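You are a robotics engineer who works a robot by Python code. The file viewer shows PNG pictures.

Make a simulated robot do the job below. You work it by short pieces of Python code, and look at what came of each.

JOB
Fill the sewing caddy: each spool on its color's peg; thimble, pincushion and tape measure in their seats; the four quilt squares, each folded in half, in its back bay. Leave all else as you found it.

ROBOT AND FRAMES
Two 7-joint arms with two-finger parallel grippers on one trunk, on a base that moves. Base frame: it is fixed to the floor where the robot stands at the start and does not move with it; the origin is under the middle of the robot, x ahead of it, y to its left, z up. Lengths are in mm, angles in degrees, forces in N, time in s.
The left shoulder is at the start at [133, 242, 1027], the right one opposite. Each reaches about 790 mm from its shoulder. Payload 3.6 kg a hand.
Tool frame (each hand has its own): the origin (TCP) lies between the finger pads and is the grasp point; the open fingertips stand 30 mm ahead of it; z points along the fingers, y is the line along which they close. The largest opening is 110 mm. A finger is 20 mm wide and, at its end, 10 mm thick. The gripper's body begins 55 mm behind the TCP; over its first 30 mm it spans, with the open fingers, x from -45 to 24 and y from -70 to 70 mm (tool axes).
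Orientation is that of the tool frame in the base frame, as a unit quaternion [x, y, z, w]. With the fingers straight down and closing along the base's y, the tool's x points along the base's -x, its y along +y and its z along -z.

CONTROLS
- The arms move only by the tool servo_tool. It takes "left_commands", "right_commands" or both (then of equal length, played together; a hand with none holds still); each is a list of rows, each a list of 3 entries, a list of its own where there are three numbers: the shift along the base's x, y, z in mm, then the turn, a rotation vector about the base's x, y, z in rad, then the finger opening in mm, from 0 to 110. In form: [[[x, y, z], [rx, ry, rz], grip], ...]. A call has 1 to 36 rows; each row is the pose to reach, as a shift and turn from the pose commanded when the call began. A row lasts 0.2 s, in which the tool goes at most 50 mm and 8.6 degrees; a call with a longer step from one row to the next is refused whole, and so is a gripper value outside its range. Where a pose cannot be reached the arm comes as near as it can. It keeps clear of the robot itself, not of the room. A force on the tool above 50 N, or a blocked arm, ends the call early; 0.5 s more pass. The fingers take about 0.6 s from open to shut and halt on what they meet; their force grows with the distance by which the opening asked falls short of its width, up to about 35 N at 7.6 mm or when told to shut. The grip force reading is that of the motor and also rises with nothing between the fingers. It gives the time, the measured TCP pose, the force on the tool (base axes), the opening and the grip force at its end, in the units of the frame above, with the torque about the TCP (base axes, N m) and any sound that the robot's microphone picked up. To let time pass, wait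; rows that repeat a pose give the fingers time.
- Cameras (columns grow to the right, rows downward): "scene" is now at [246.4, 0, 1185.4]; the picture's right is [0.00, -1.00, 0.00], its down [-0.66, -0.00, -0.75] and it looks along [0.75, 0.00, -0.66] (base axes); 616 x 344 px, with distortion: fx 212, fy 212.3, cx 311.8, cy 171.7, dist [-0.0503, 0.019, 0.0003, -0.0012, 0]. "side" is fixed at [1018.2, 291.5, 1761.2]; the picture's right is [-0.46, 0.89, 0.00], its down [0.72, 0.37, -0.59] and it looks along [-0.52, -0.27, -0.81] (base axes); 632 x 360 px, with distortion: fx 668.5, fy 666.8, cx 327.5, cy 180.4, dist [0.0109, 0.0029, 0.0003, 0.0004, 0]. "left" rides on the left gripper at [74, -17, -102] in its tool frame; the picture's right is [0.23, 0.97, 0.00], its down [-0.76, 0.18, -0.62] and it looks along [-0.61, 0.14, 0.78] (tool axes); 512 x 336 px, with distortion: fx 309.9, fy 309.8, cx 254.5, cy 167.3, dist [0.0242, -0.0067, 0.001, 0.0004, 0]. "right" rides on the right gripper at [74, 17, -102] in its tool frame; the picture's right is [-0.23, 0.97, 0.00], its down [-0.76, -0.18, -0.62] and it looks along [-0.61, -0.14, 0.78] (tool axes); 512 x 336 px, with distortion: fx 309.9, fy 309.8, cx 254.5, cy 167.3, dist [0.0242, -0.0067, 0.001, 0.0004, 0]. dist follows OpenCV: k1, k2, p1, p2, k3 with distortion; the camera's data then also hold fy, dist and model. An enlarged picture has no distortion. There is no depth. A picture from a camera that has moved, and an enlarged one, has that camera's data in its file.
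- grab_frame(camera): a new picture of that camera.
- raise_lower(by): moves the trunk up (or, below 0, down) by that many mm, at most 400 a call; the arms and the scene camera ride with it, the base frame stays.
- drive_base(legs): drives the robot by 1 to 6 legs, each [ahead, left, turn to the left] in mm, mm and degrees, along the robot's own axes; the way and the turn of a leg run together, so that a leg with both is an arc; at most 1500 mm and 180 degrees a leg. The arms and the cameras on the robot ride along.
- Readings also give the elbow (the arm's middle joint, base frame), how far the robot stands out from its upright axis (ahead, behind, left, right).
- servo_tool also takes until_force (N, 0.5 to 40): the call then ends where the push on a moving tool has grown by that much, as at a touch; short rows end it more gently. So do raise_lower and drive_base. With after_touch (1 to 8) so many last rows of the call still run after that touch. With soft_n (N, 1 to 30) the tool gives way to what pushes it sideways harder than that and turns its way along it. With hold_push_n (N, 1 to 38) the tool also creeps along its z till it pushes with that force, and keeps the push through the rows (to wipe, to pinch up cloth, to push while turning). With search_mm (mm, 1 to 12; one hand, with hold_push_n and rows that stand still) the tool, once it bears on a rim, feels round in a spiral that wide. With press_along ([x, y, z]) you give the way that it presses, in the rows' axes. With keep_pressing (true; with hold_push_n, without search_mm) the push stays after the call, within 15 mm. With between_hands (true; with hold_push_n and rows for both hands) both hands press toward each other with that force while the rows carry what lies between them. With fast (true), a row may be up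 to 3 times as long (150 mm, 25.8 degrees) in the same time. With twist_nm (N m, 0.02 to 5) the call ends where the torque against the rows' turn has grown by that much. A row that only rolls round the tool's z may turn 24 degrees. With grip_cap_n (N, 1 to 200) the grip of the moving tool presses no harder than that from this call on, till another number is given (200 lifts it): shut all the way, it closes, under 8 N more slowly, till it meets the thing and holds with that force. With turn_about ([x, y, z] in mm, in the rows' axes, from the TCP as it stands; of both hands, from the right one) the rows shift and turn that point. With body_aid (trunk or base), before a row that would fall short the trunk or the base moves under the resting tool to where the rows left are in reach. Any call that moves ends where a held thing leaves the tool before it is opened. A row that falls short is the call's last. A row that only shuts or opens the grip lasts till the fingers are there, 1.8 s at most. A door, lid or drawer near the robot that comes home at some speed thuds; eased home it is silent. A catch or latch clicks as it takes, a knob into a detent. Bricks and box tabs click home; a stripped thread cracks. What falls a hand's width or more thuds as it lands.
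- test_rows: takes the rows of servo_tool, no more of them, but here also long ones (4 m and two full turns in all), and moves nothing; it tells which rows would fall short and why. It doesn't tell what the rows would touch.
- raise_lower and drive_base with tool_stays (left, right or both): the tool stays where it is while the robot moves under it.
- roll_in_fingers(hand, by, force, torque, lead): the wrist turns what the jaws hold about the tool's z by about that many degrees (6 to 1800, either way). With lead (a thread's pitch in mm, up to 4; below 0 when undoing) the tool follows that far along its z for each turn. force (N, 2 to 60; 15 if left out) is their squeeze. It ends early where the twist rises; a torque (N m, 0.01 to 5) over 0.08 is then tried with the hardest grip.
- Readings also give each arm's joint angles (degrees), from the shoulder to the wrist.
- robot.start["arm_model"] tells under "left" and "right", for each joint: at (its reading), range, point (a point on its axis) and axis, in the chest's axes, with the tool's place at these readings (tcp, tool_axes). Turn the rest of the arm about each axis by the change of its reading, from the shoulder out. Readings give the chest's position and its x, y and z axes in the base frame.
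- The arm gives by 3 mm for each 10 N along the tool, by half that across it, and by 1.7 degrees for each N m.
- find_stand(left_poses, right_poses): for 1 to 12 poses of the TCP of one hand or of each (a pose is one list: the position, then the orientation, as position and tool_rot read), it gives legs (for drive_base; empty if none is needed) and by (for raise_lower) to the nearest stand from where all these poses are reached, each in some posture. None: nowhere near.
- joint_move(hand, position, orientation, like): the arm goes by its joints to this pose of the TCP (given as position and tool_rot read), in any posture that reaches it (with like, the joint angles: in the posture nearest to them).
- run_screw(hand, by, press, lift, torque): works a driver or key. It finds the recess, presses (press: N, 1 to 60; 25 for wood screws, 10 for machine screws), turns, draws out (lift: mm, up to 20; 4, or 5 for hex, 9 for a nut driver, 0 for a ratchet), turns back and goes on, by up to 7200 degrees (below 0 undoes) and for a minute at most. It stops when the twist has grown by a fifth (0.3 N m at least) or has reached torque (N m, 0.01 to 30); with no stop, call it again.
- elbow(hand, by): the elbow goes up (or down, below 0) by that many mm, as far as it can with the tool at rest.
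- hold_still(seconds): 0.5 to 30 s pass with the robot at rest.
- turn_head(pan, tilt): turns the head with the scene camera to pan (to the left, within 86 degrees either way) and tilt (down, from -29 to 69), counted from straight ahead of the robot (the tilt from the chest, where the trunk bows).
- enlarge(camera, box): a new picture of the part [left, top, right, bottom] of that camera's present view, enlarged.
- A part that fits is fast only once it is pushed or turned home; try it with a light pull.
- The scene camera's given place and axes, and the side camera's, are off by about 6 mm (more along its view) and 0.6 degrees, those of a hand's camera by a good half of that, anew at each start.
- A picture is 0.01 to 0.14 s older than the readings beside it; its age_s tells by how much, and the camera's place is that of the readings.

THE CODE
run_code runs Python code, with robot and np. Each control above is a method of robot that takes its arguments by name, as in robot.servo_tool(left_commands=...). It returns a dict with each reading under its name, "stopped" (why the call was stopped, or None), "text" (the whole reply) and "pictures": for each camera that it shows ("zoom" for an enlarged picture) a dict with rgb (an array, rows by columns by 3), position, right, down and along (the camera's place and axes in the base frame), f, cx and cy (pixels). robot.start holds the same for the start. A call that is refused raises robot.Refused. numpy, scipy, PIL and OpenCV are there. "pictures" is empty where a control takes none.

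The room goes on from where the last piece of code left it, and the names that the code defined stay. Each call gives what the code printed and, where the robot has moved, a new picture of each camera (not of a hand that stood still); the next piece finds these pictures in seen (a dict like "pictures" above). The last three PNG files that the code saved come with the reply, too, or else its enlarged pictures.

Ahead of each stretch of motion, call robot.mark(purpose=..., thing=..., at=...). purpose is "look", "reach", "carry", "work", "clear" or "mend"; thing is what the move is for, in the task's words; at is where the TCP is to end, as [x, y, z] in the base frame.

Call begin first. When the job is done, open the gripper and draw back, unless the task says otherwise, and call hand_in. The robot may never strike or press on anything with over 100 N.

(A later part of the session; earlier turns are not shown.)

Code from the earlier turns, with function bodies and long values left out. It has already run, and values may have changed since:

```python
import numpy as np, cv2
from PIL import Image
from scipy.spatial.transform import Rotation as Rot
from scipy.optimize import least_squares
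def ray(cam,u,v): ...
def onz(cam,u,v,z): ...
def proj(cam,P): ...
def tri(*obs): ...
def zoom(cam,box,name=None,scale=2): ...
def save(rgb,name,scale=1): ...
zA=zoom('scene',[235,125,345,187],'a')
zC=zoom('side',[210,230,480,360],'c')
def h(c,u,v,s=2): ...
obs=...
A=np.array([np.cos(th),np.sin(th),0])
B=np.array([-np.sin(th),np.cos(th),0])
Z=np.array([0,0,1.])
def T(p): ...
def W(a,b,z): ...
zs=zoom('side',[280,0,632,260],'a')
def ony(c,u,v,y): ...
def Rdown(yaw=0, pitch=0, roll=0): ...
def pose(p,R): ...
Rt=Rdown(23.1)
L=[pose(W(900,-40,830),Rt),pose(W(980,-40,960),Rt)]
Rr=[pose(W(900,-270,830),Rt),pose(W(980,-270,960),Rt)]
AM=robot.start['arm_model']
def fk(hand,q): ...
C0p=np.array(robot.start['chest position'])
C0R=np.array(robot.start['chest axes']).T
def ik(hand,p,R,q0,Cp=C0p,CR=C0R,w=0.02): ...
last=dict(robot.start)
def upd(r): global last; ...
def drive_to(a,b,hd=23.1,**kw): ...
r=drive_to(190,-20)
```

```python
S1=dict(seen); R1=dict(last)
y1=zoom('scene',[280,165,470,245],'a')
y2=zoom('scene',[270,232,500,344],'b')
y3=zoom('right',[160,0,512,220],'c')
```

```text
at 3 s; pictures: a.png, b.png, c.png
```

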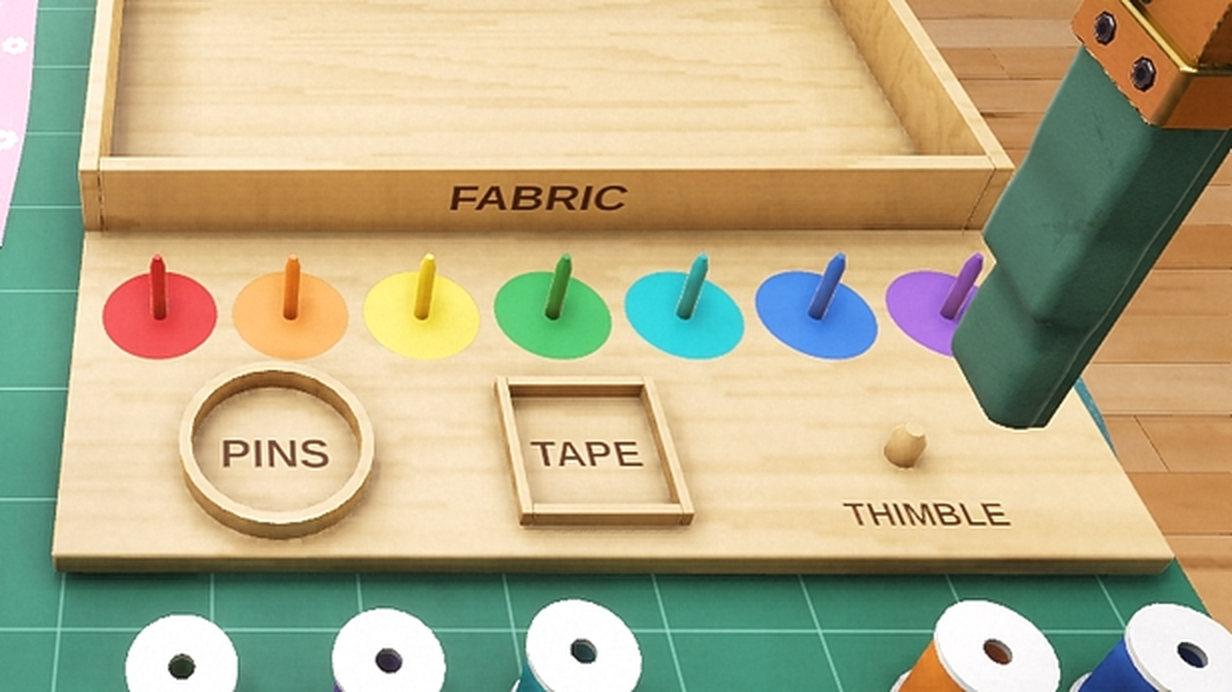

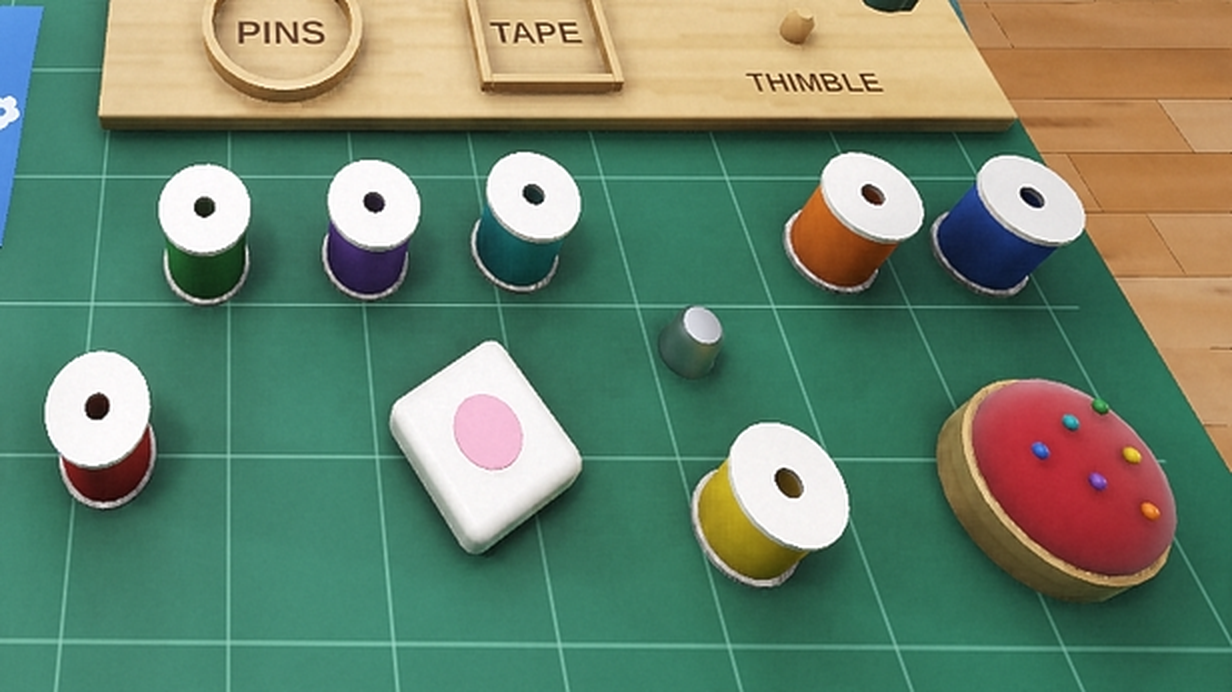

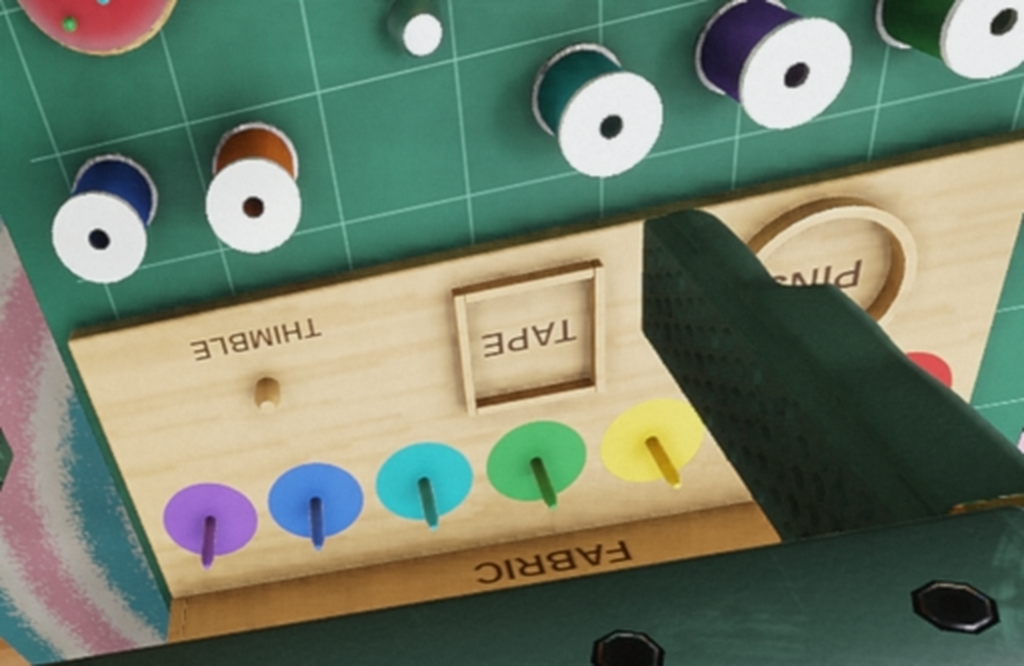

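```python
OB=[]  # (camtype, view, name, cam,u,v)
for k,o in obs.items():
    for x in o: OB.append((x[0],x[0]+'0',k)+x[1:])
def add(ct,view,cam,d,s=2):
    for k,(u,v) in d.items(): OB.append((ct,view,k)+h(cam,u,v,s))
add('scene','scene0',zA,{'tip_purple':(791,127),'tip_blue':(626,165),'tip_teal':(452,206),'tip_green':(272,248),'d_purple':(794.5,221),'d_blue':(633.5,260),'d_teal':(466,301),'d_green':(291,343),'post':(738,341),'ts_fl':(253,555),'ts_fr':(480,498),'ts_bl':(211,423),'ts_br':(421,374),'bay_frb':(836,125),'bay_frt':(834,29)})
add('scene','scene1',y1,{'tip_red':(157,257),'tip_orange':(293,257),'tip_yellow':(430,256),'tip_green':(567,256),'tip_teal':(704,255),'tip_blue':(841,255),'tip_purple':(979,255),'d_red':(160,313),'d_orange':(291,313),'d_yellow':(422,313),'d_green':(553,313),'d_teal':(684,313),'d_blue':(816,313),'post':(914,430),'ts_fl':(518,514),'ts_fr':(694,513),'ts_bl':(496,377),'ts_br':(653,377),'cadL':(52,555),'cadR':(1174,558),'bay_frt':(1015,169),'bay_flt':(79,170),'bay_flb':(85,231)})
add('scene','scene1',y2,{'red':(97.5,405.5),'green':(204,207),'purple':(374,202),'teal':(533.5,194),'orange':(873,194.5),'blue':(1032.5,197),'yellow':(789,483),'tape':(488,431),'thimble':(703,325),'pinG':(1100,406)})
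add('right','right1',y3,{'blue':(99.5,239),'orange':(253.5,207),'teal':(611,126),'purple':(796.5,74.5),'green':(1003,21),'thimble':(422,34),'pinG':(69,24),'cadR':(68,340),'d_purple':(210,520),'d_blue':(315.5,501),'d_teal':(424.5,482),'d_green':(536,462),'tip_purple':(207,566),'tip_blue':(319,547),'tip_teal':(434,526),'tip_green':(553,506),'tip_yellow':(678,486),'post':(267,402),'ts_fr':(452,296),'ts_fl':(603,266),'ts_br':(468,415),'bay_frb':(173,598)})
add('side','side0',zC,{'ts_fr':(492,649),'ts_fl':(673,657),'post':(226,708)})
def corr(cam,m,v=None):
    # m: mount error (3 shift, 3 rot) in the camera's axes; v: view error in base axes about the camera
    Rm=np.array([cam['right'],cam['down'],cam['along']],float).T
    U,_,Vt=np.linalg.svd(Rm); Rm=U@Vt
    p=np.array(cam['position'],float)+Rm@m[:3]; Rm=Rm@Rot.from_rotvec(np.radians(m[3:])).as_matrix()
    if v is not None: p=p+v[:3]; Rm=Rot.from_rotvec(np.radians(v[3:])).as_matrix()@Rm
    c={k:x for k,x in cam.items()}; c.update(position=p,right=Rm[:,0],down=Rm[:,1],along=Rm[:,2]); return c
COL=['red','orange','yellow','green','teal','blue','purple']
def BA(extra=None,verbose=True):
    names=sorted({o[2] for o in OB}); cts=['scene','side','left','right']; views=sorted({o[1] for o in OB})
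    x0=[]
    for n in names:
        oo=[o[3:] for o in OB if o[2]==n]
        x0+=list(tri(*oo)[0] if len({o[1] for o in OB if o[2]==n})>1 else onz(*oo[0],828 if n.startswith('tip') or n.endswith('t') else 796))
    npt=len(x0); x0=np.r_[x0,np.zeros(6*(len(cts)+len(views)))]
    grp={}
    for o in OB: grp.setdefault((o[0],o[1],id(o[3])),[]).append(o)
    def un(x):
        P=dict(zip(names,x[:npt].reshape(-1,3))); y=x[npt:].reshape(-1,6)
        return P,dict(zip(cts,y[:4])),dict(zip(views,y[4:]))
    def f(x,rep=False):
        P,M,V=un(x); res=[]
        for (ct,vw,_),oo in grp.items():
            c=corr(oo[0][3],M[ct],V[vw]); pp=np.array([P[o[2]] for o in oo])
            e=(proj(c,pp)-np.array([o[4:6] for o in oo]))/c['f']*np.linalg.norm(pp-c['position'],axis=1)[:,None]
            if rep: print(vw,'rms mm',np.sqrt((e**2).mean()).round(2),[(o[2],ee.round(1)) for o,ee in zip(oo,e) if np.abs(ee).max()>1])
            res+=list(e.ravel()/0.4)
        for ct in cts:
            s=[3,3,5,.4,.4,.4] if ct in('scene','side') else [2,2,2.5,.25,.25,.25]
            res+=list(M[ct]/s)
        for vw in views:
            s=[.01]*6 if vw.startswith('side') else ([.7,.7,.3,.05,.05,.08] if vw.startswith('scene') else [1.8,1.8,1.8,.25,.25,.25])
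            res+=list(V[vw]/s)
        for g in ([c for c in COL],['tip_'+c for c in COL],['d_'+c for c in COL]+['cadL','cadR','bay_frb','bay_flb'],['g%d'%i for i in range(2,8)],['ts_fl','ts_fr','ts_bl','ts_br'],['bay_frt','bay_flt']):
            zz=np.array([P[n][2] for n in g]); res+=list((zz-zz.mean())/0.2)
        for c in COL: res+=list((P['tip_'+c]-P['d_'+c])[:2]/0.3)
        res+=list((P['bay_frt']-P['bay_frb'])[:2]/0.5)
        if extra: res+=list(extra(P,M,V))
        return np.array(res)
    s=least_squares(f,x0,loss='soft_l1',f_scale=2.)
    if verbose: f(s.x,True)
    return un(s.x)
PP,MM,VV=BA()
for k,v in PP.items(): print(k,T(v))
np.set_printoptions(precision=2)
print(MM);print(VV)
np.set_printoptions(precision=1)
```

```text
scene0 rms mm 0.26 [('cadL', array([-1.2, -0.4]))]
side0 rms mm 0.21 []
left0 rms mm 0.14 []
scene0 rms mm 0.26 []
scene1 rms mm 0.34 [('post', array([0.5, 1.3])), ('ts_fl', array([ 1.2, -0.2]))]
scene1 rms mm 0.12 []
right1 rms mm 0.23 []
bay_flb [818.4  35.8 794. ]
bay_flt [818.8  35.9 828.3]
bay_frb [ 818.  -334.2  794. ]
bay_frt [ 817.7 -334.3  828.3]
blue [ 618.1 -297.3  824.8]
cadL [668.5  35.6 793.9]
cadR [ 667.6 -333.1  793.8]
d_blue [ 772.9 -251.   794. ]
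d_green [ 773.1 -149.2  794.1]
d_orange [773.1 -47.6 794.1]
d_purple [ 772.8 -301.9  794. ]
d_red [773.3   3.3 794.1]
d_teal [ 773.  -200.   794.1]
d_yellow [773.2 -98.4 794. ]
g2 [ 484.4 -263.2  780.9]
g3 [ 484.5 -214.   780.9]
g4 [ 484.6 -164.9  780.9]
g5 [ 484.7 -114.8  781. ]
g6 [484.9 -65.5 781. ]
g7 [485.2 -16.5 780.9]
green [614.6  -8.6 824.8]
orange [ 619.1 -242.4  824.8]
pinG [ 552.9 -284.   821.2]
post [ 706.2 -258.4  808.5]
purple [616.4 -67.7 824.8]
red [551.1  23.2 824.8]
tape [551.9 -99.6 801.3]
teal [ 619.4 -124.1  824.8]
thimble [ 583.6 -177.7  803.5]
tip_blue [ 772.9 -250.9  826.7]
tip_green [ 773.  -149.3  826.6]
tip_orange [773.  -47.5 826.6]
tip_purple [ 772.8 -301.8  826.7]
tip_red [773.2   3.4 826.6]
tip_teal [ 772.9 -200.   826.7]
tip_yellow [773.2 -98.3 826.7]
ts_bl [ 736.4 -120.6  801.6]
ts_br [ 735.7 -177.5  801.5]
ts_fl [ 679.4 -120.   801.6]
ts_fr [ 679.3 -177.7  801.5]
yellow [ 531.1 -179.7  824.8]
{'scene': array([ -1.09,  -0.53, -11.04,  -0.25,  -0.39,   0.38]), 'side': array([ 2.05,  2.79,  3.29, -0.06, -0.07,  0.59]), 'left': array([ 0.27, -0.28,  1.37,  0.2 ,  0.31, -0.07]), 'right': array([-1.9 ,  0.24, -1.68,  0.16, -0.08,  0.08])}
{'left0': array([ 0.2 ,  0.27, -0.69,  0.12,  0.24,  0.25]), 'right1': array([-0.1 , -1.56,  0.78, -0.04,  0.16, -0.11]), 'scene0': array([-0.04,  0.19,  0.14, -0.  , -0.03, -0.01]), 'scene1': array([ 0.  , -0.14, -0.12, -0.  ,  0.04,  0.02]), 'side0': array([ 0.,  0., -0., -0., -0., -0.])}
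at 3 s; pictures: none, as the robot has not moved
```

```python
from scipy.spatial.transform import Slerp
from scipy.interpolate import PchipInterpolator
HD=23.1
def RT(yaw=0,pitch=0,roll=0):
    # lean (pitch: fingertips away from the robot, roll: fingertips to the left) is in the table's axes
    return Rot.from_euler('z',HD,degrees=True)*Rot.from_euler('y',-pitch,degrees=True)*Rot.from_euler('x',roll,degrees=True)*Rot.from_euler('z',yaw,degrees=True)*Rot.from_quat([0,1,0,0])
GR={'left':110.,'right':110.}
def cur(hand): return np.array(last[hand+'_position'],float),Rot.from_quat(last[hand+'_tool_rot'])
def dense(hand,wps,blend=25):
    # wps: list of (table xyz, Rot or None, grip or None); corners rounded
    p0,R0=cur(hand); P=[T(p0)];Rs=[R0];G=[GR[hand]]
    for w in wps:
        P.append(np.array(w[0],float)); Rs.append(w[1] if len(w)>1 and w[1] is not None else Rs[-1]); G.append(w[2] if len(w)>2 and w[2] is not None else G[-1])
    X=np.array([np.r_[p,(R*R0.inv()).as_rotvec(),g] for p,R,g in zip(P,Rs,G)])
    out=[X[0]]
    for i in range(1,len(X)-1):
        l0=max(np.linalg.norm(X[i,:3]-X[i-1,:3]),1e-6); l1=max(np.linalg.norm(X[i+1,:3]-X[i,:3]),1e-6)
        a=X[i]+(X[i-1]-X[i])*min(.5,blend/l0); b=X[i]+(X[i+1]-X[i])*min(.5,blend/l1)
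        for t in np.linspace(0,1,12): out.append((1-t)**2*a+2*t*(1-t)*X[i]+t*t*b)
    out.append(X[-1]); return np.array(out),p0
def cost(D,v,w):
    d=np.diff(D,axis=0); c=np.maximum(np.maximum(np.linalg.norm(d[:,:3],axis=1)/v,np.degrees(np.linalg.norm(d[:,3:6],axis=1))/w),np.abs(d[:,6])/40)+1e-6
    return np.r_[0,np.cumsum(c)]
def prof(n,ease=(1.5,2.5)):
    t=np.arange(n)+.5; s=np.minimum(1,np.minimum(t/ease[0],(n-t)/ease[1])); return s
def mkrows(hand,wps,v=40,w=7.5,n=None,blend=25,ease=(1.5,2.5)):
    D,p0=dense(hand,wps,blend); c=cost(D,v,w)
    if n is None:
        n=1
        while c[-1]/prof(n,ease).sum()*prof(n,ease).max()>1 or prof(n,ease).sum()<c[-1]: n+=1
    s=np.cumsum(prof(n,ease)); s=s/s[-1]*c[-1]
    Y=np.stack([np.interp(s,c,D[:,j]) for j in range(7)],1)
    return [[[float(x) for x in W(*y[:3])-p0],[float(x) for x in y[3:6]],float(np.clip(y[6],0,110))] for y in Y]
def brief(r,hands=('left','right')):
    for hd in hands:
        print(hd,'T',T(r[hd+'_position']),'F',T(r[hd+'_force']),'w',r[hd+'_gripper_width'],'gf',r[hd+'_grip_force'],'q',r[hd+'_joint angles'])
    ex=[l for l in r['text'].split('\n') if not l.startswith(('left_','right_','t:','trunk travel','robot x','stands out','chest','head pan'))]
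    print('t',r['t'],'stopped',r['stopped'],ex)
def run(left=None,right=None,quiet=False,**kw):
    a={}
    if left: a['left_commands']=left
    if right: a['right_commands']=right
    r=upd(robot.servo_tool(**a,**kw))
    if left: GR['left']=left[-1][2]
    if right: GR['right']=right[-1][2]
    if not quiet: brief(r,[k for k,x in(('left',left),('right',right)) if x])
    return r
def both(wl,wr,**k):
    n=max(len(mkrows('left',wl,**k)),len(mkrows('right',wr,**k)))
    return mkrows('left',wl,n=n,**k),mkrows('right',wr,n=n,**k)
def mark(p,t,at): robot.mark(purpose=p,thing=t,at=[float(x) for x in W(*at)])
TP={k:T(v) for k,v in PP.items()}
RS=RT(-60)
tgt=[*TP['blue'][:2],872]
rows=mkrows('right',[([*TP['blue'][:2],910],RS,48),(tgt,RS,48)])
print(len(rows),robot.test_rows(right_commands=rows)['text'])
mark('reach','blue spool',tgt)
r=run(right=rows)
k1=zoom('right',[130,20,390,200],'a')
```

```text
11 every row is in reach
right T [ 617.7 -296.6  873.1] F [ 0.2 -0.1  0.1] w 49.0 gf 0.0 q [108.2, 68.6, -81.7, 132.1, -124.4, 118.2, -95.9]
t 6.6 stopped None ["right joints allow a turn about the tool's z of: [300.0, -80.0]"]
at 7 s; pictures: scene, right, side, a.png
```

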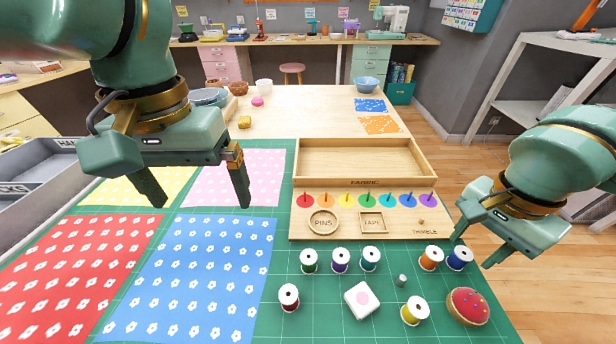

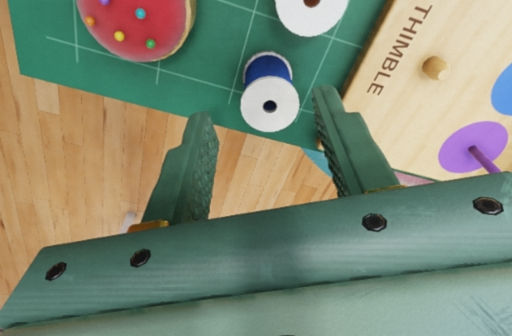

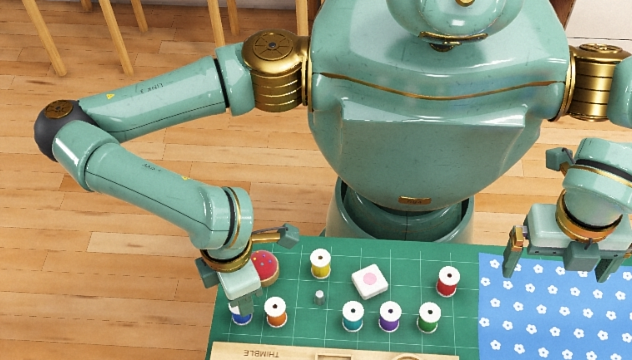

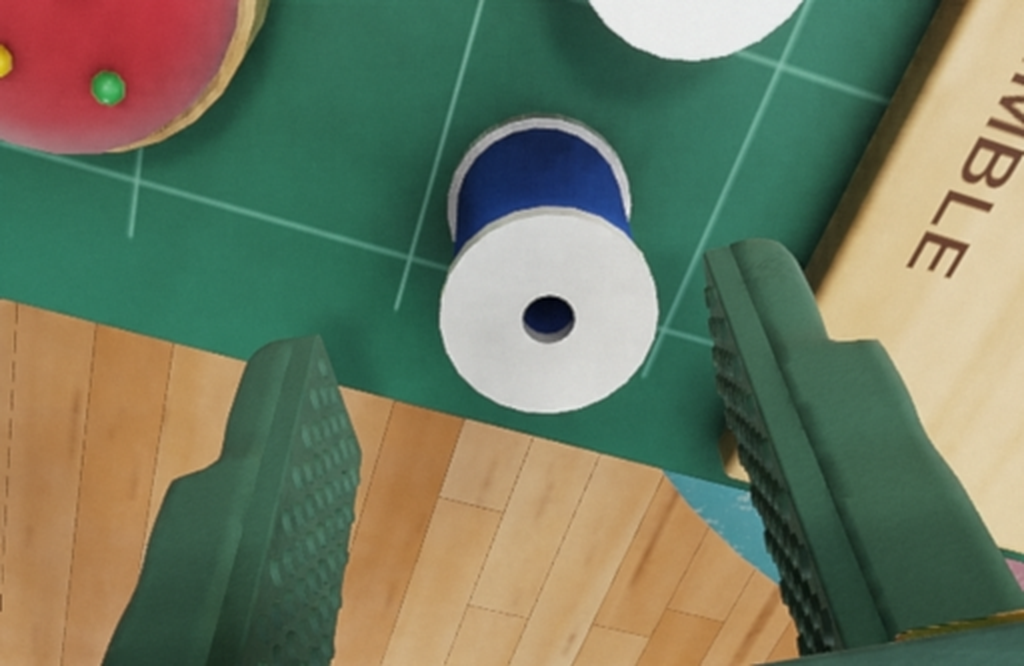

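```python
def totool(hand,P,st=None):
    st=st or last
    return Rot.from_quat(st[hand+'_tool_rot']).inv().apply(np.array(P)-st[hand+'_position'])
def fromtool(hand,P,st=None):
    st=st or last
    return Rot.from_quat(st[hand+'_tool_rot']).apply(P)+st[hand+'_position']
def ontoolz(hand,c,u,v,zt,st=None):
    o,d=ray(c,u,v); st=st or last; R=Rot.from_quat(st[hand+'_tool_rot']).inv()
    o=R.apply(o-st[hand+'_position']); d=R.apply(d); return o+d*(zt-o[2])/d[2]
K1=dict(last)
for nm,c in(('raw',k1),('corr',corr(k1,MM['right']))):
    print(nm,[ontoolz('right',*h(c,u,v),30) for u,v in[(320,335),(361,455),(704,252)]])
    p=onz(*h(c,549,319),824.8); print(T(p),totool('right',p))
    print('pinG',T(onz(*h(c,108,88),821.2)))
kk=zoom('right',[0,0,512,220],'a')
ks=zoom('scene',[420,190,560,300],'b')
kd=zoom('side',[190,230,330,340],'c')
```

```text
raw [array([ 11.1, -20.4,  30. ]), array([ -7.8, -20.8,  30. ]), array([11.1, 28.7, 30. ])]
[ 625.4 -295.3  824.8] [-2.9  7.4 48.3]
pinG [ 560.7 -282.3  821.2]
corr [array([ 12.2, -22.5,  30. ]), array([ -6.9, -22.9,  30. ]), array([12.1, 27.1, 30. ])]
[ 623.3 -295.3  824.8] [-1.8  5.5 48.3]
pinG [ 558.  -282.1  821.2]
at 7 s; pictures: a.png, b.png, c.png
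```

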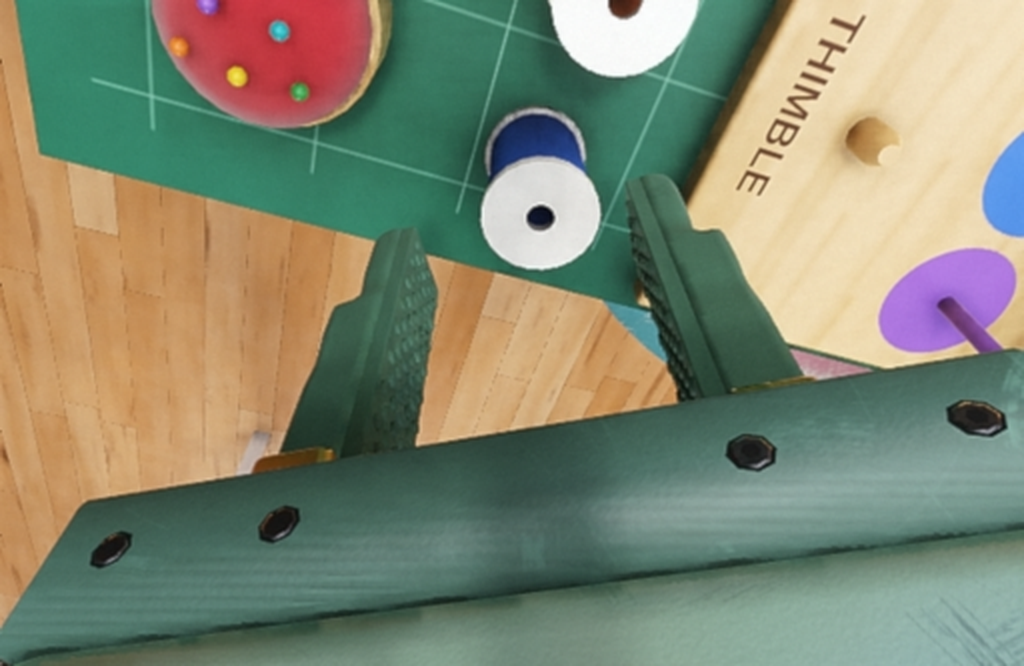

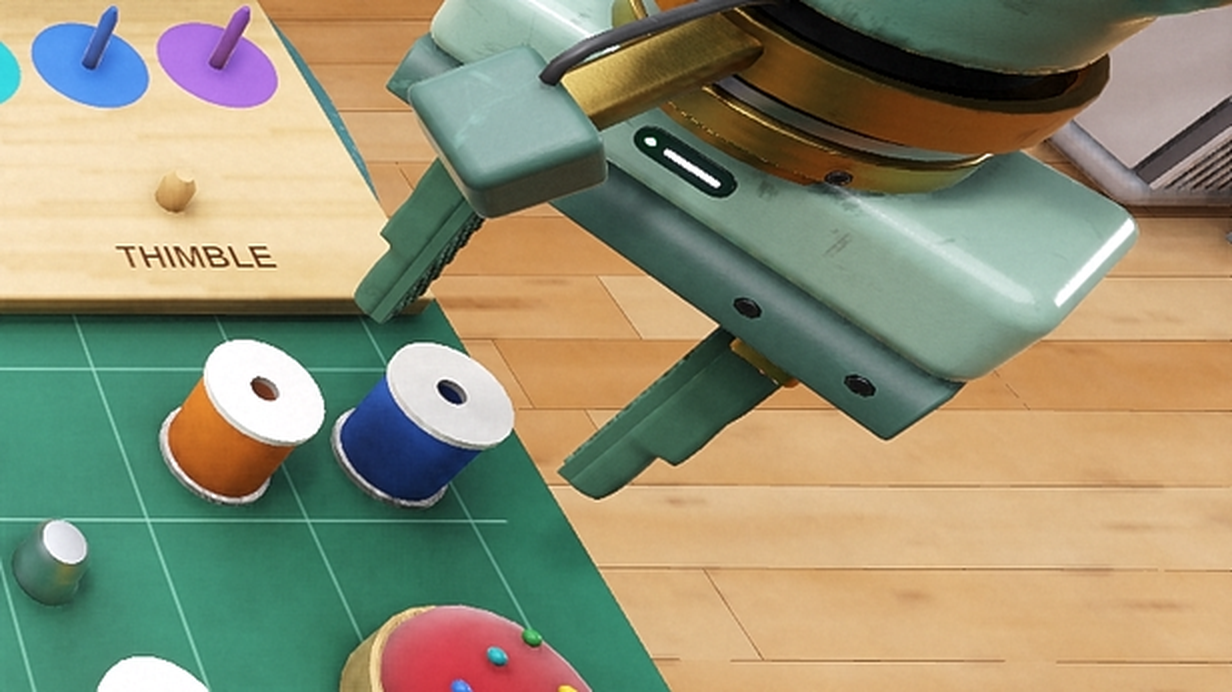

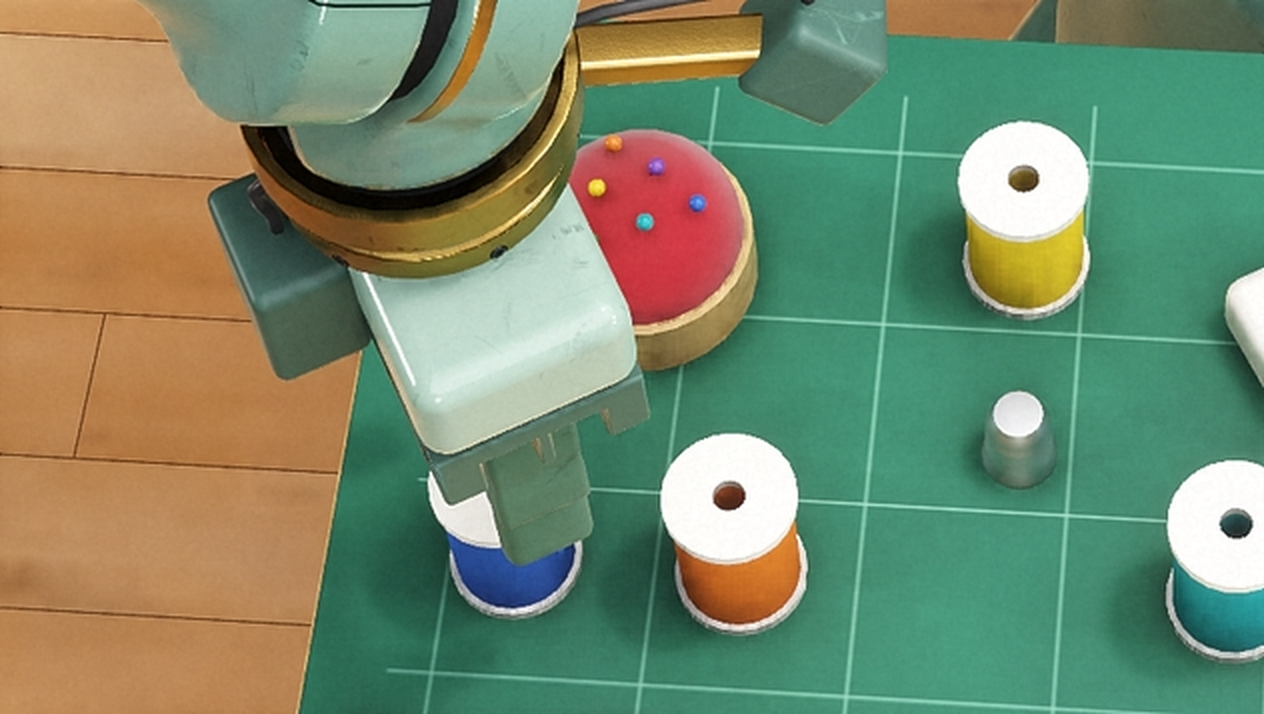

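```python
add('right','right2',kk,{'blue':(540.5,216.5),'pinG':(300,92),'post':(888,155),'d_purple':(948,303)})
FING=[('right',K1,h(k1,320,335),[9.6,-24.5,30]),('right',K1,h(k1,361,455),[-9.6,-24.5,30]),('right',K1,h(k1,704,252),[9.6,24.5,30]),
      ('right',R1,h(y3,644,221),[9.6,55,30]),('right',R1,h(y3,642,330),[-9.6,55,30])]
def true_pt(st,cam,v,pt,hand='right'):
    p=fromtool(hand,pt,st); o=np.array(cam['position'])
    return o+v[:3]+Rot.from_rotvec(np.radians(v[3:])).apply(p-o)
def extra(P,M,V):
    res=[]
    for hd,st,(c,u,v),pt in FING:
        cc=corr(c,M[hd]); p=fromtool(hd,pt,st); res+=list((proj(cc,p)[0]-[u,v])/c['f']*150/0.35)
    for (c,u,v),pt in[(h(ks,558,470),[9.6,-24.5,30]),(h(ks,381,323),[9.6,24.5,30])]:
        cc=corr(c,M['scene'],V['scene1']); res+=list((proj(cc,true_pt(K1,kk,V['right2'],pt))[0]-[u,v])/c['f']*450/0.6)
    return res
PP,MM,VV=BA(extra); print(np.round(extra(PP,MM,VV),1))
TP={k:T(v) for k,v in PP.items()}
for k in COL+['tip_red','tip_purple','d_red','d_purple','g2','post','thimble','tape']: print(k,TP[k])
np.set_printoptions(precision=2);print(MM);print(VV);np.set_printoptions(precision=1)
print('true TCP',T(true_pt(K1,kk,VV['right2'],[0,0,0])),'told',T(K1['right_position']))
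c=corr(k1,MM['right']); p=onz(*h(c,549,319),824.8); print(T(p),totool('right',p))
print([ontoolz('right',*h(c,u,v),48.3) for u,v in[(440,315),(658,312),(552,412),(523,319),(575,319)]])
```

```text
scene0 rms mm 0.25 [('cadL', array([-1.1, -0.4]))]
side0 rms mm 0.22 []
left0 rms mm 0.16 []
scene0 rms mm 0.27 []
scene1 rms mm 0.33 [('post', array([0.7, 1.2])), ('ts_fl', array([ 1.2, -0.2]))]
scene1 rms mm 0.12 []
right1 rms mm 0.24 []
right2 rms mm 0.28 []
[-0.2 -0.2  1.1  0.4 -0.2 -0.1 -0.7 -1.  -0.6  0.7 -1.2 -1.5  1.5  0. ]
red [553.9  22.1 823.1]
orange [ 622.3 -243.8  823.1]
yellow [ 534.1 -181.1  823.1]
green [617.5  -9.7 823.1]
teal [ 622.4 -125.3  823.1]
blue [ 621.3 -298.6  823.1]
purple [619.4 -68.9 823.1]
tip_red [776.3   2.4 824.9]
tip_purple [ 776.1 -302.9  825. ]
d_red [776.4   2.4 792.3]
d_purple [ 776.1 -303.   792.2]
g2 [ 487.5 -264.8  779. ]
post [ 709.6 -259.8  806.9]
thimble [ 586.8 -179.   801.8]
tape [ 554.9 -100.9  799.5]
{'scene': array([ 0.01, -1.58, -8.  , -0.27, -0.46,  0.35]), 'side': array([ 1.67,  3.96,  2.08, -0.17, -0.14,  0.55]), 'left': array([-0.07,  0.28,  3.42,  0.17,  0.31, -0.1 ]), 'right': array([-3.73,  1.82,  2.05,  0.  ,  0.04,  0.03])}
{'left0': array([ 1.13,  0.18, -1.04,  0.11,  0.21,  0.27]), 'right1': array([-0.49, -1.07,  1.11, -0.04,  0.3 , -0.14]), 'right2': array([-2.38,  0.08, -0.1 , -0.  , -0.12,  0.08]), 'scene0': array([ 0.1 ,  0.45,  0.14,  0.  , -0.03, -0.  ]), 'scene1': array([ 0.05, -0.47, -0.11, -0.01,  0.04,  0.01]), 'side0': array([ 0.,  0., -0., -0., -0., -0.])}
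true TCP [ 615.9 -295.7  873.1] told [ 617.7 -296.6  873.1]
[ 622.6 -298.7  824.8] [-4.4  3.3 48.3]
[array([ -0.2, -11.9,  48.3]), array([-6.9, 18.7, 48.3]), array([-19.9,   0.6,  48.3]), array([-3.6, -0.4, 48.3]), array([-5.3,  6.9, 48.3])]
at 7 s; pictures: none, as the robot has not moved
```

```python
def circfit(X):
    c=X.mean(0); s=least_squares(lambda x:np.linalg.norm(X-x[:2],axis=1)-x[2],[*c,np.linalg.norm(X-c,axis=1).mean()],loss='cauchy',f_scale=.15); return s.x
def rays(c,UV):
    d=np.array(c['along'])+((UV[:,0]-c['cx'])/c['f'])[:,None]*c['right']+((UV[:,1]-c['cy'])/c['f'])[:,None]*c['down']; return d
def back(c,UV,z):
    d=rays(c,np.array(UV,float)); return c['position']+d*((z-c['position'][2])/d[:,2])[:,None]
def zoom_at(ct,P,half=45):
    c=corr(robot.grab_frame(camera=ct)['pictures'][ct],MM[ct]); u,v=proj(c,P)[0]
    H,Wd=c['rgb'].shape[:2]; hw=half*Wd/H
    box=[int(max(0,u-hw)),int(max(0,v-half)),int(min(Wd,u+hw)),int(min(H,v+half))]
    return corr(robot.enlarge(camera=ct,box=box)['pictures']['zoom'],MM[ct])
def hole(ct,P,half=45):
    # centre of a spool's top hole, on the level plane through P
    c=zoom_at(ct,P,half); g=c['rgb'].astype(float).min(2); g=cv2.GaussianBlur(g,(0,0),1)
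    u,v=proj(c,P)[0]; rp=c['f']/np.linalg.norm(P-c['position'])
    yy,xx=np.mgrid[:g.shape[0],:g.shape[1]]; wh=np.percentile(g[np.hypot(xx-u,yy-v)<12*rp],70)
    cs,hi=cv2.findContours((g>0.82*wh).astype(np.uint8),cv2.RETR_CCOMP,cv2.CHAIN_APPROX_NONE); best=None
    for k,hh in zip(cs,hi[0]):
        if hh[3]<0 or len(k)<30: continue
        x=circfit(back(c,k[:,0],P[2])[:,:2])
        if 2.8<x[2]<5 and (best is None or np.hypot(*(x[:2]-P[:2]))<np.hypot(*(best[0][:2]-P[:2]))): best=(x,k,cs[hh[3]])
    x,k,ko=best; im=c['rgb'].copy(); cv2.drawContours(im,[k],-1,(255,0,0),1)
    return np.r_[x[:2],P[2]],x[2],im,c
ZS=823.3
p,rad,im,c=hole('right',W(621.3,-298.6,ZS)); print(T(p),rad,totool('right',p))
tgt=[*T(p)[:2],824]
mark('reach','blue spool',tgt)
rows=mkrows('right',[([*tgt[:2],850],RS,48),(tgt,RS,48)],v=20)
r=run(right=rows)
r=run(right=[[[0,0,0],[0,0,0],15]],grip_cap_n=14)
G1=dict(last)
p,rad,im,c=hole('right',W(*tgt[:2],ZS),60); print(T(p),rad,totool('right',p)); save(im,'a',2)
```

```text
[ 622.9 -299.5  823.3] 4.019541387761692 [-5.2  3.1 49.8]
right T [ 622.4 -299.6  823.8] F [ 0.1 -0.1  0.3] w 49.0 gf 0.1 q [101.2, 68.8, -84.6, 131.7, -129.2, 110.9, -92.9]
t 7.9 stopped None ["right joints allow a turn about the tool's z of: [290.0, -80.0]"]
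right T [ 622.9 -299.8  823.4] F [-0.3  0.   0.9] w 31.4 gf 14.1 q [101.2, 68.7, -84.7, 131.5, -129.2, 110.9, -93.1]
t 9.5 stopped None ["right joints allow a turn about the tool's z of: [290.0, -80.0]"]
Traceback (most recent call last):
  File "code14", line 33, in <module>
    p,rad,im,c=hole('right',W(*tgt[:2],ZS),60); print(T(p),rad,totool('right',p)); save(im,'a',2)
               ~~~~^^^^^^^^^^^^^^^^^^^^^^^^^^^
  File "code14", line 23, in hole
    x,k,ko=best; im=c['rgb'].copy(); cv2.drawContours(im,[k],-1,(255,0,0),1)
    ^^^^^^
TypeError: cannot unpack non-iterable NoneType object
at 9 s; pictures: scene, right, side, 028_zoom.png, 032_zoom.png
```

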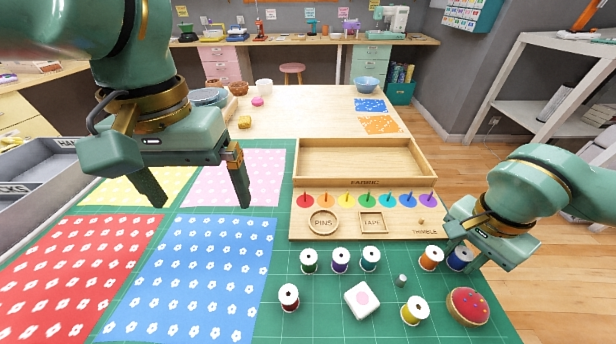

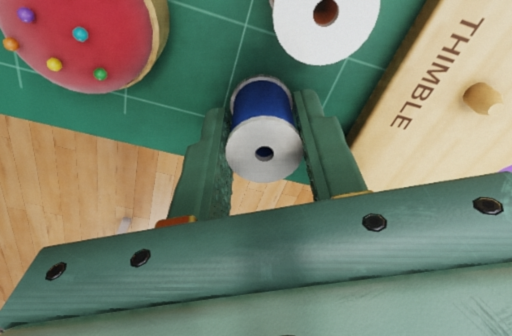

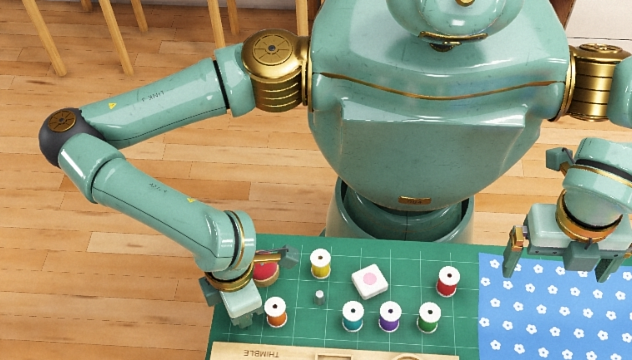

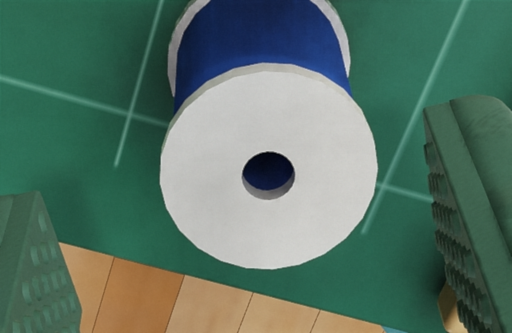

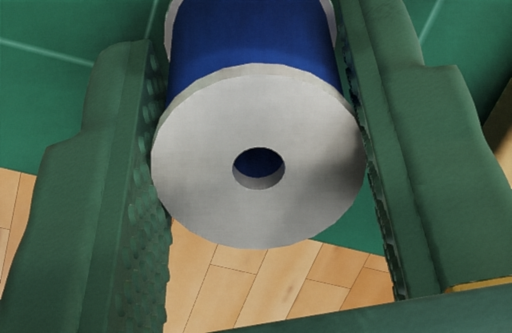

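```python
from scipy.ndimage import map_coordinates, gaussian_filter
def samp(c,img,Pw):
    uv=proj(c,Pw.reshape(-1,3)); return np.stack([map_coordinates(img[...,k],[uv[:,1],uv[:,0]],order=1,mode='constant') for k in range(img.shape[2])],-1).reshape(*Pw.shape[:-1],img.shape[2])
def rect(c,ctr,ha,hb=None,res=.25):
    # top view in the table's axes: up = +a, left = +b
    hb=hb or ha; a=ctr[0]+ha-np.arange(int(2*ha/res))*res; b=ctr[1]+hb-np.arange(int(2*hb/res))*res
    Pw=a[:,None,None]*A+b[None,:,None]*B+ctr[2]*Z
    return samp(c,c['rgb'].astype(float),Pw).clip(0,255).astype(np.uint8)
def circ(c,ctr,r,srch=6,sign=1,band=.8,fixr=False,feat=None):
    # circle edge on the level plane; ctr in the table's axes; sign 1: brighter outside, -1: darker outside, 0: any colour step
    img=c['rgb'].astype(float); img=gaussian_filter(img,(.8,.8,0))
    if feat: img=feat(img)[...,None]
    elif sign: img=img.mean(2,keepdims=True)
    th=np.linspace(0,2*np.pi,72,endpoint=False); U=np.cos(th)[:,None]*A+np.sin(th)[:,None]*B
    def step(C,rr,e):
        d=samp(c,img,C+U*(rr+e))-samp(c,img,C+U*(rr-e))
        return d[...,0]*sign if sign else np.linalg.norm(d,axis=-1)
    g=np.arange(-srch,srch+.01,.4); C=W(*ctr)+g[:,None,None,None]*A+g[None,:,None,None]*B
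    sc=np.clip(step(C,r,.6),-15,30).mean(-1); i,j=np.unravel_index(sc.argmax(),sc.shape); C=C[i,j,0]
    for it in range(2):
        rr=r+np.arange(-band,band+.01,.05); s=step(C,rr[:,None,None],.2); k=s.argmax(0); ok=(s.max(0)>6)&(k>0)&(k<len(rr)-1)
        X=T(C+U*rr[k][:,None])[ok,:2]; x=circfit(X); C=W(x[0],x[1],ctr[2]); r=r if fixr else x[2]
    return np.r_[x[:2],ctr[2]],x[2],int(ok.sum()),float(np.std(np.linalg.norm(X-x[:2],axis=1)))
def show(c,items,name='a',scale=2):
    im=np.array(Image.fromarray(c['rgb']).resize((c['rgb'].shape[1]*scale,c['rgb'].shape[0]*scale),Image.LANCZOS)); th=np.linspace(0,2*np.pi,60)
    for ctr,r in items:
        uv=(proj(c,W(*ctr)+r*(np.cos(th)[:,None]*A+np.sin(th)[:,None]*B))+.5)*scale-.5
        cv2.polylines(im,[np.round(uv*16).astype(np.int32)],True,(255,0,255),1,cv2.LINE_AA,4)
    save(im,name)
c=zoom_at('right',W(622.9,-299.5,ZS),70)
o=circ(c,[622.9,-299.5,ZS],3.9); print(o,totool('right',W(*o[0])))
o2=circ(c,o[0],15.9,1,sign=-1); print(o2)
show(c,[(o[0],o[1]),(o[0],16),([*o[0][:2],ZS-44],16)])
```

```text
(array([ 622.9, -299.7,  823.3]), np.float64(3.8282726785237933), 72, 0.03927036345586142) [0.1 0.1 0.1]
(array([ 622.9, -298.6,  823.3]), np.float64(16.222003297146625), 49, 0.24384328994192556)
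at 9 s; pictures: a.png
```

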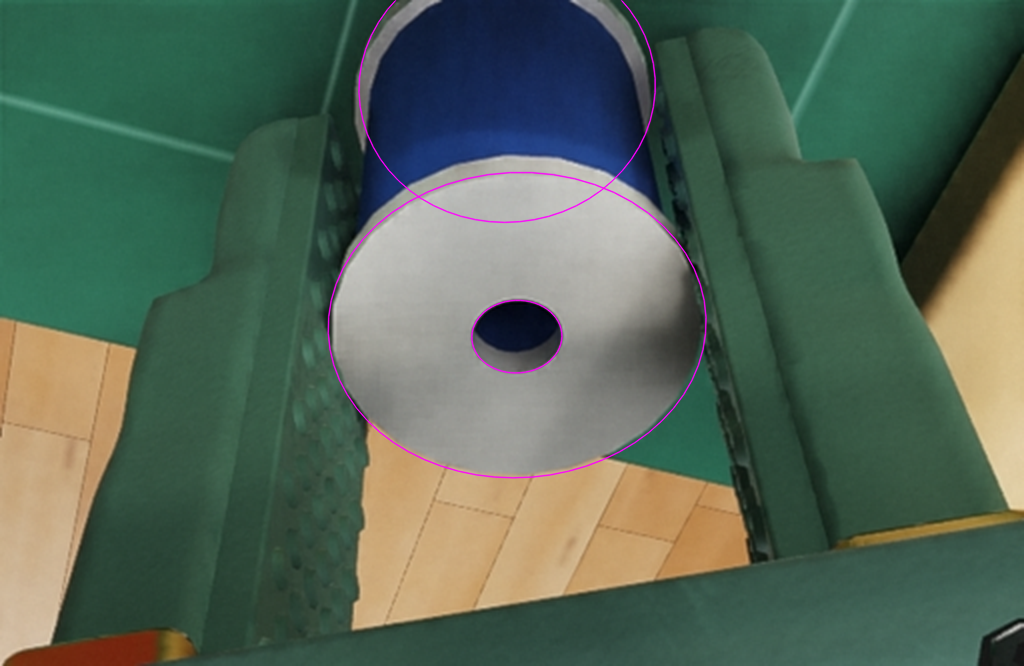

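```python
PEG={c:TP['tip_'+c].copy() for c in COL}; ZC=792.3
tgt=[*PEG['blue'][:2],882]
mark('carry','blue spool',[*tgt[:2],837])
p0=T(cur('right')[0])
r=run(right=mkrows('right',[([p0[0],p0[1],880],RS,15),([tgt[0]-30,tgt[1]-8,888],RS,15),(tgt,RS,15)],blend=35))
def pegs_seen(cols,name='a'):
    c=corr(robot.enlarge(camera='right',box=[100,0,420,210])['pictures']['zoom'],MM['right']); its=[];out={}
    for k in cols:
        o=circ(c,[*PEG[k][:2],ZC],22.0,sign=0,band=1.2); print(k,o,'off',o[0][:2]-PEG[k][:2]); its.append(o[:2]); out[k]=o
    show(c,its,name); return c,out
c,out=pegs_seen(['blue'])
```

```text
right T [ 776.5 -251.9  882.4] F [-0.1  0.1 -0.1] w 31.4 gf 13.7 q [111.4, 43.5, -85.9, 93.5, -127.0, 117.8, -109.3]
t 11.4 stopped None ["right joints allow a turn about the tool's z of: [300.0, -70.0]"]
blue (array([ 777.5, -252.7,  792.3]), np.float64(22.504898330025334), 52, 0.2636947124725057) off [ 1.3 -0.6]
at 11 s; pictures: scene, right, side, a.png
```

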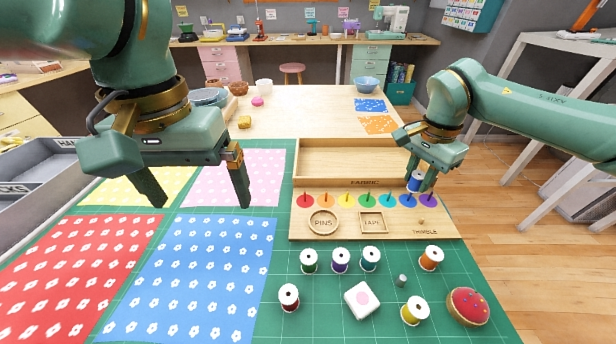

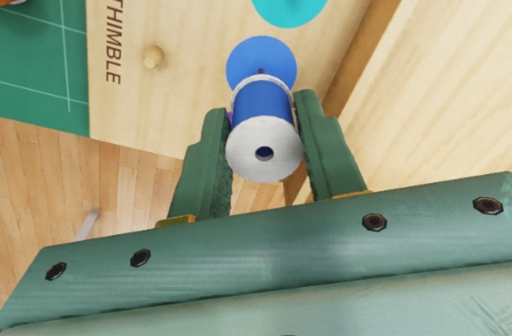

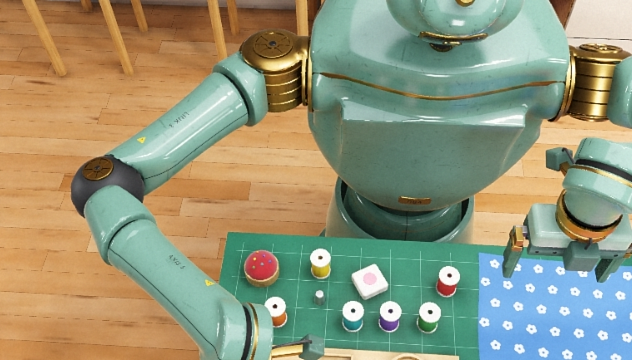

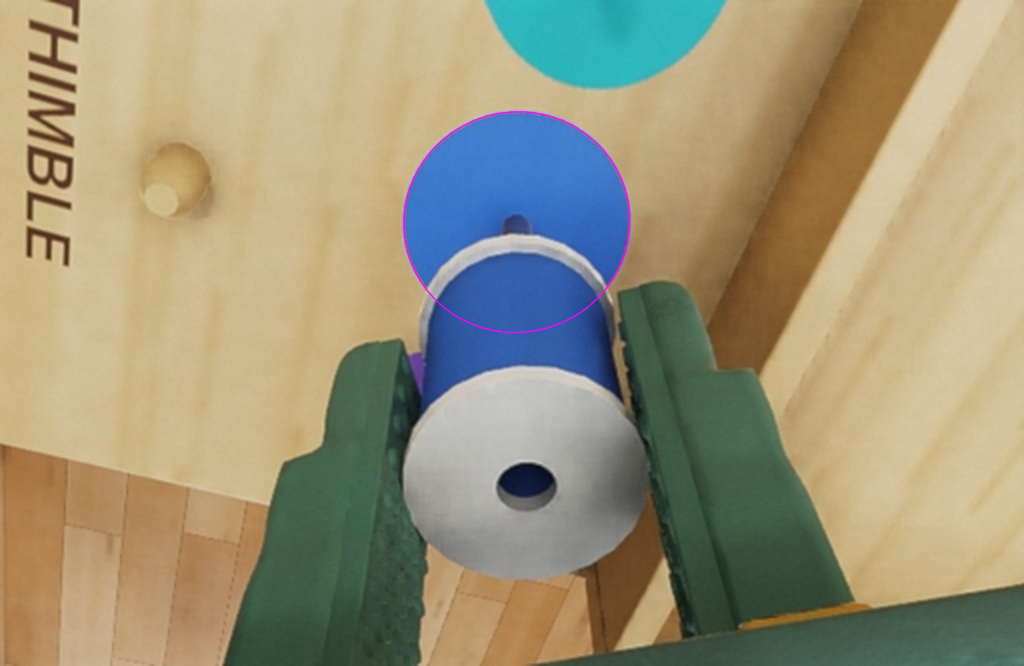

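```python
def scene_zoom(P,half=25):
    c=zoom_at('scene',W(*P),half); return corr(c,np.zeros(6),VV['scene1'])
cs=scene_zoom([776,-252,830],30)
o=circ(cs,[*PEG['blue'][:2],ZC],22.3,sign=0,band=1.2); print(o)
p=T(cur('right')[0])
show(cs,[o[:2],([*PEG['blue'][:2],825],1.5),([*PEG['blue'][:2],p[2]-44],16),([*PEG['blue'][:2],p[2]],16)],'a')
c=zoom_at('right',W(*p)-[0,0,30],55)
oh=circ(c,p,3.85); print(oh,totool('right',W(*oh[0])))
ob=circ(c,[p[0],p[1],p[2]-44],16,srch=2,sign=-1,band=.6); print(ob)
show(c,[oh[:2],([*oh[0][:2],p[2]-44],16),([*oh[0][:2],p[2]-41.5],16),ob[:2]],'b')
```

```text
(array([ 775.7, -252. ,  792.3]), np.float64(22.343655523039462), 69, 0.11860266747441457)
(array([ 776.7, -251.4,  882.4]), np.float64(3.816432279205978), 72, 0.03114617961121478) [0.3 0.3 0. ]
(array([ 776.7, -252.1,  838.4]), np.float64(16.304046063776646), 40, 0.23077106352319157)
at 11 s; pictures: a.png, b.png
```

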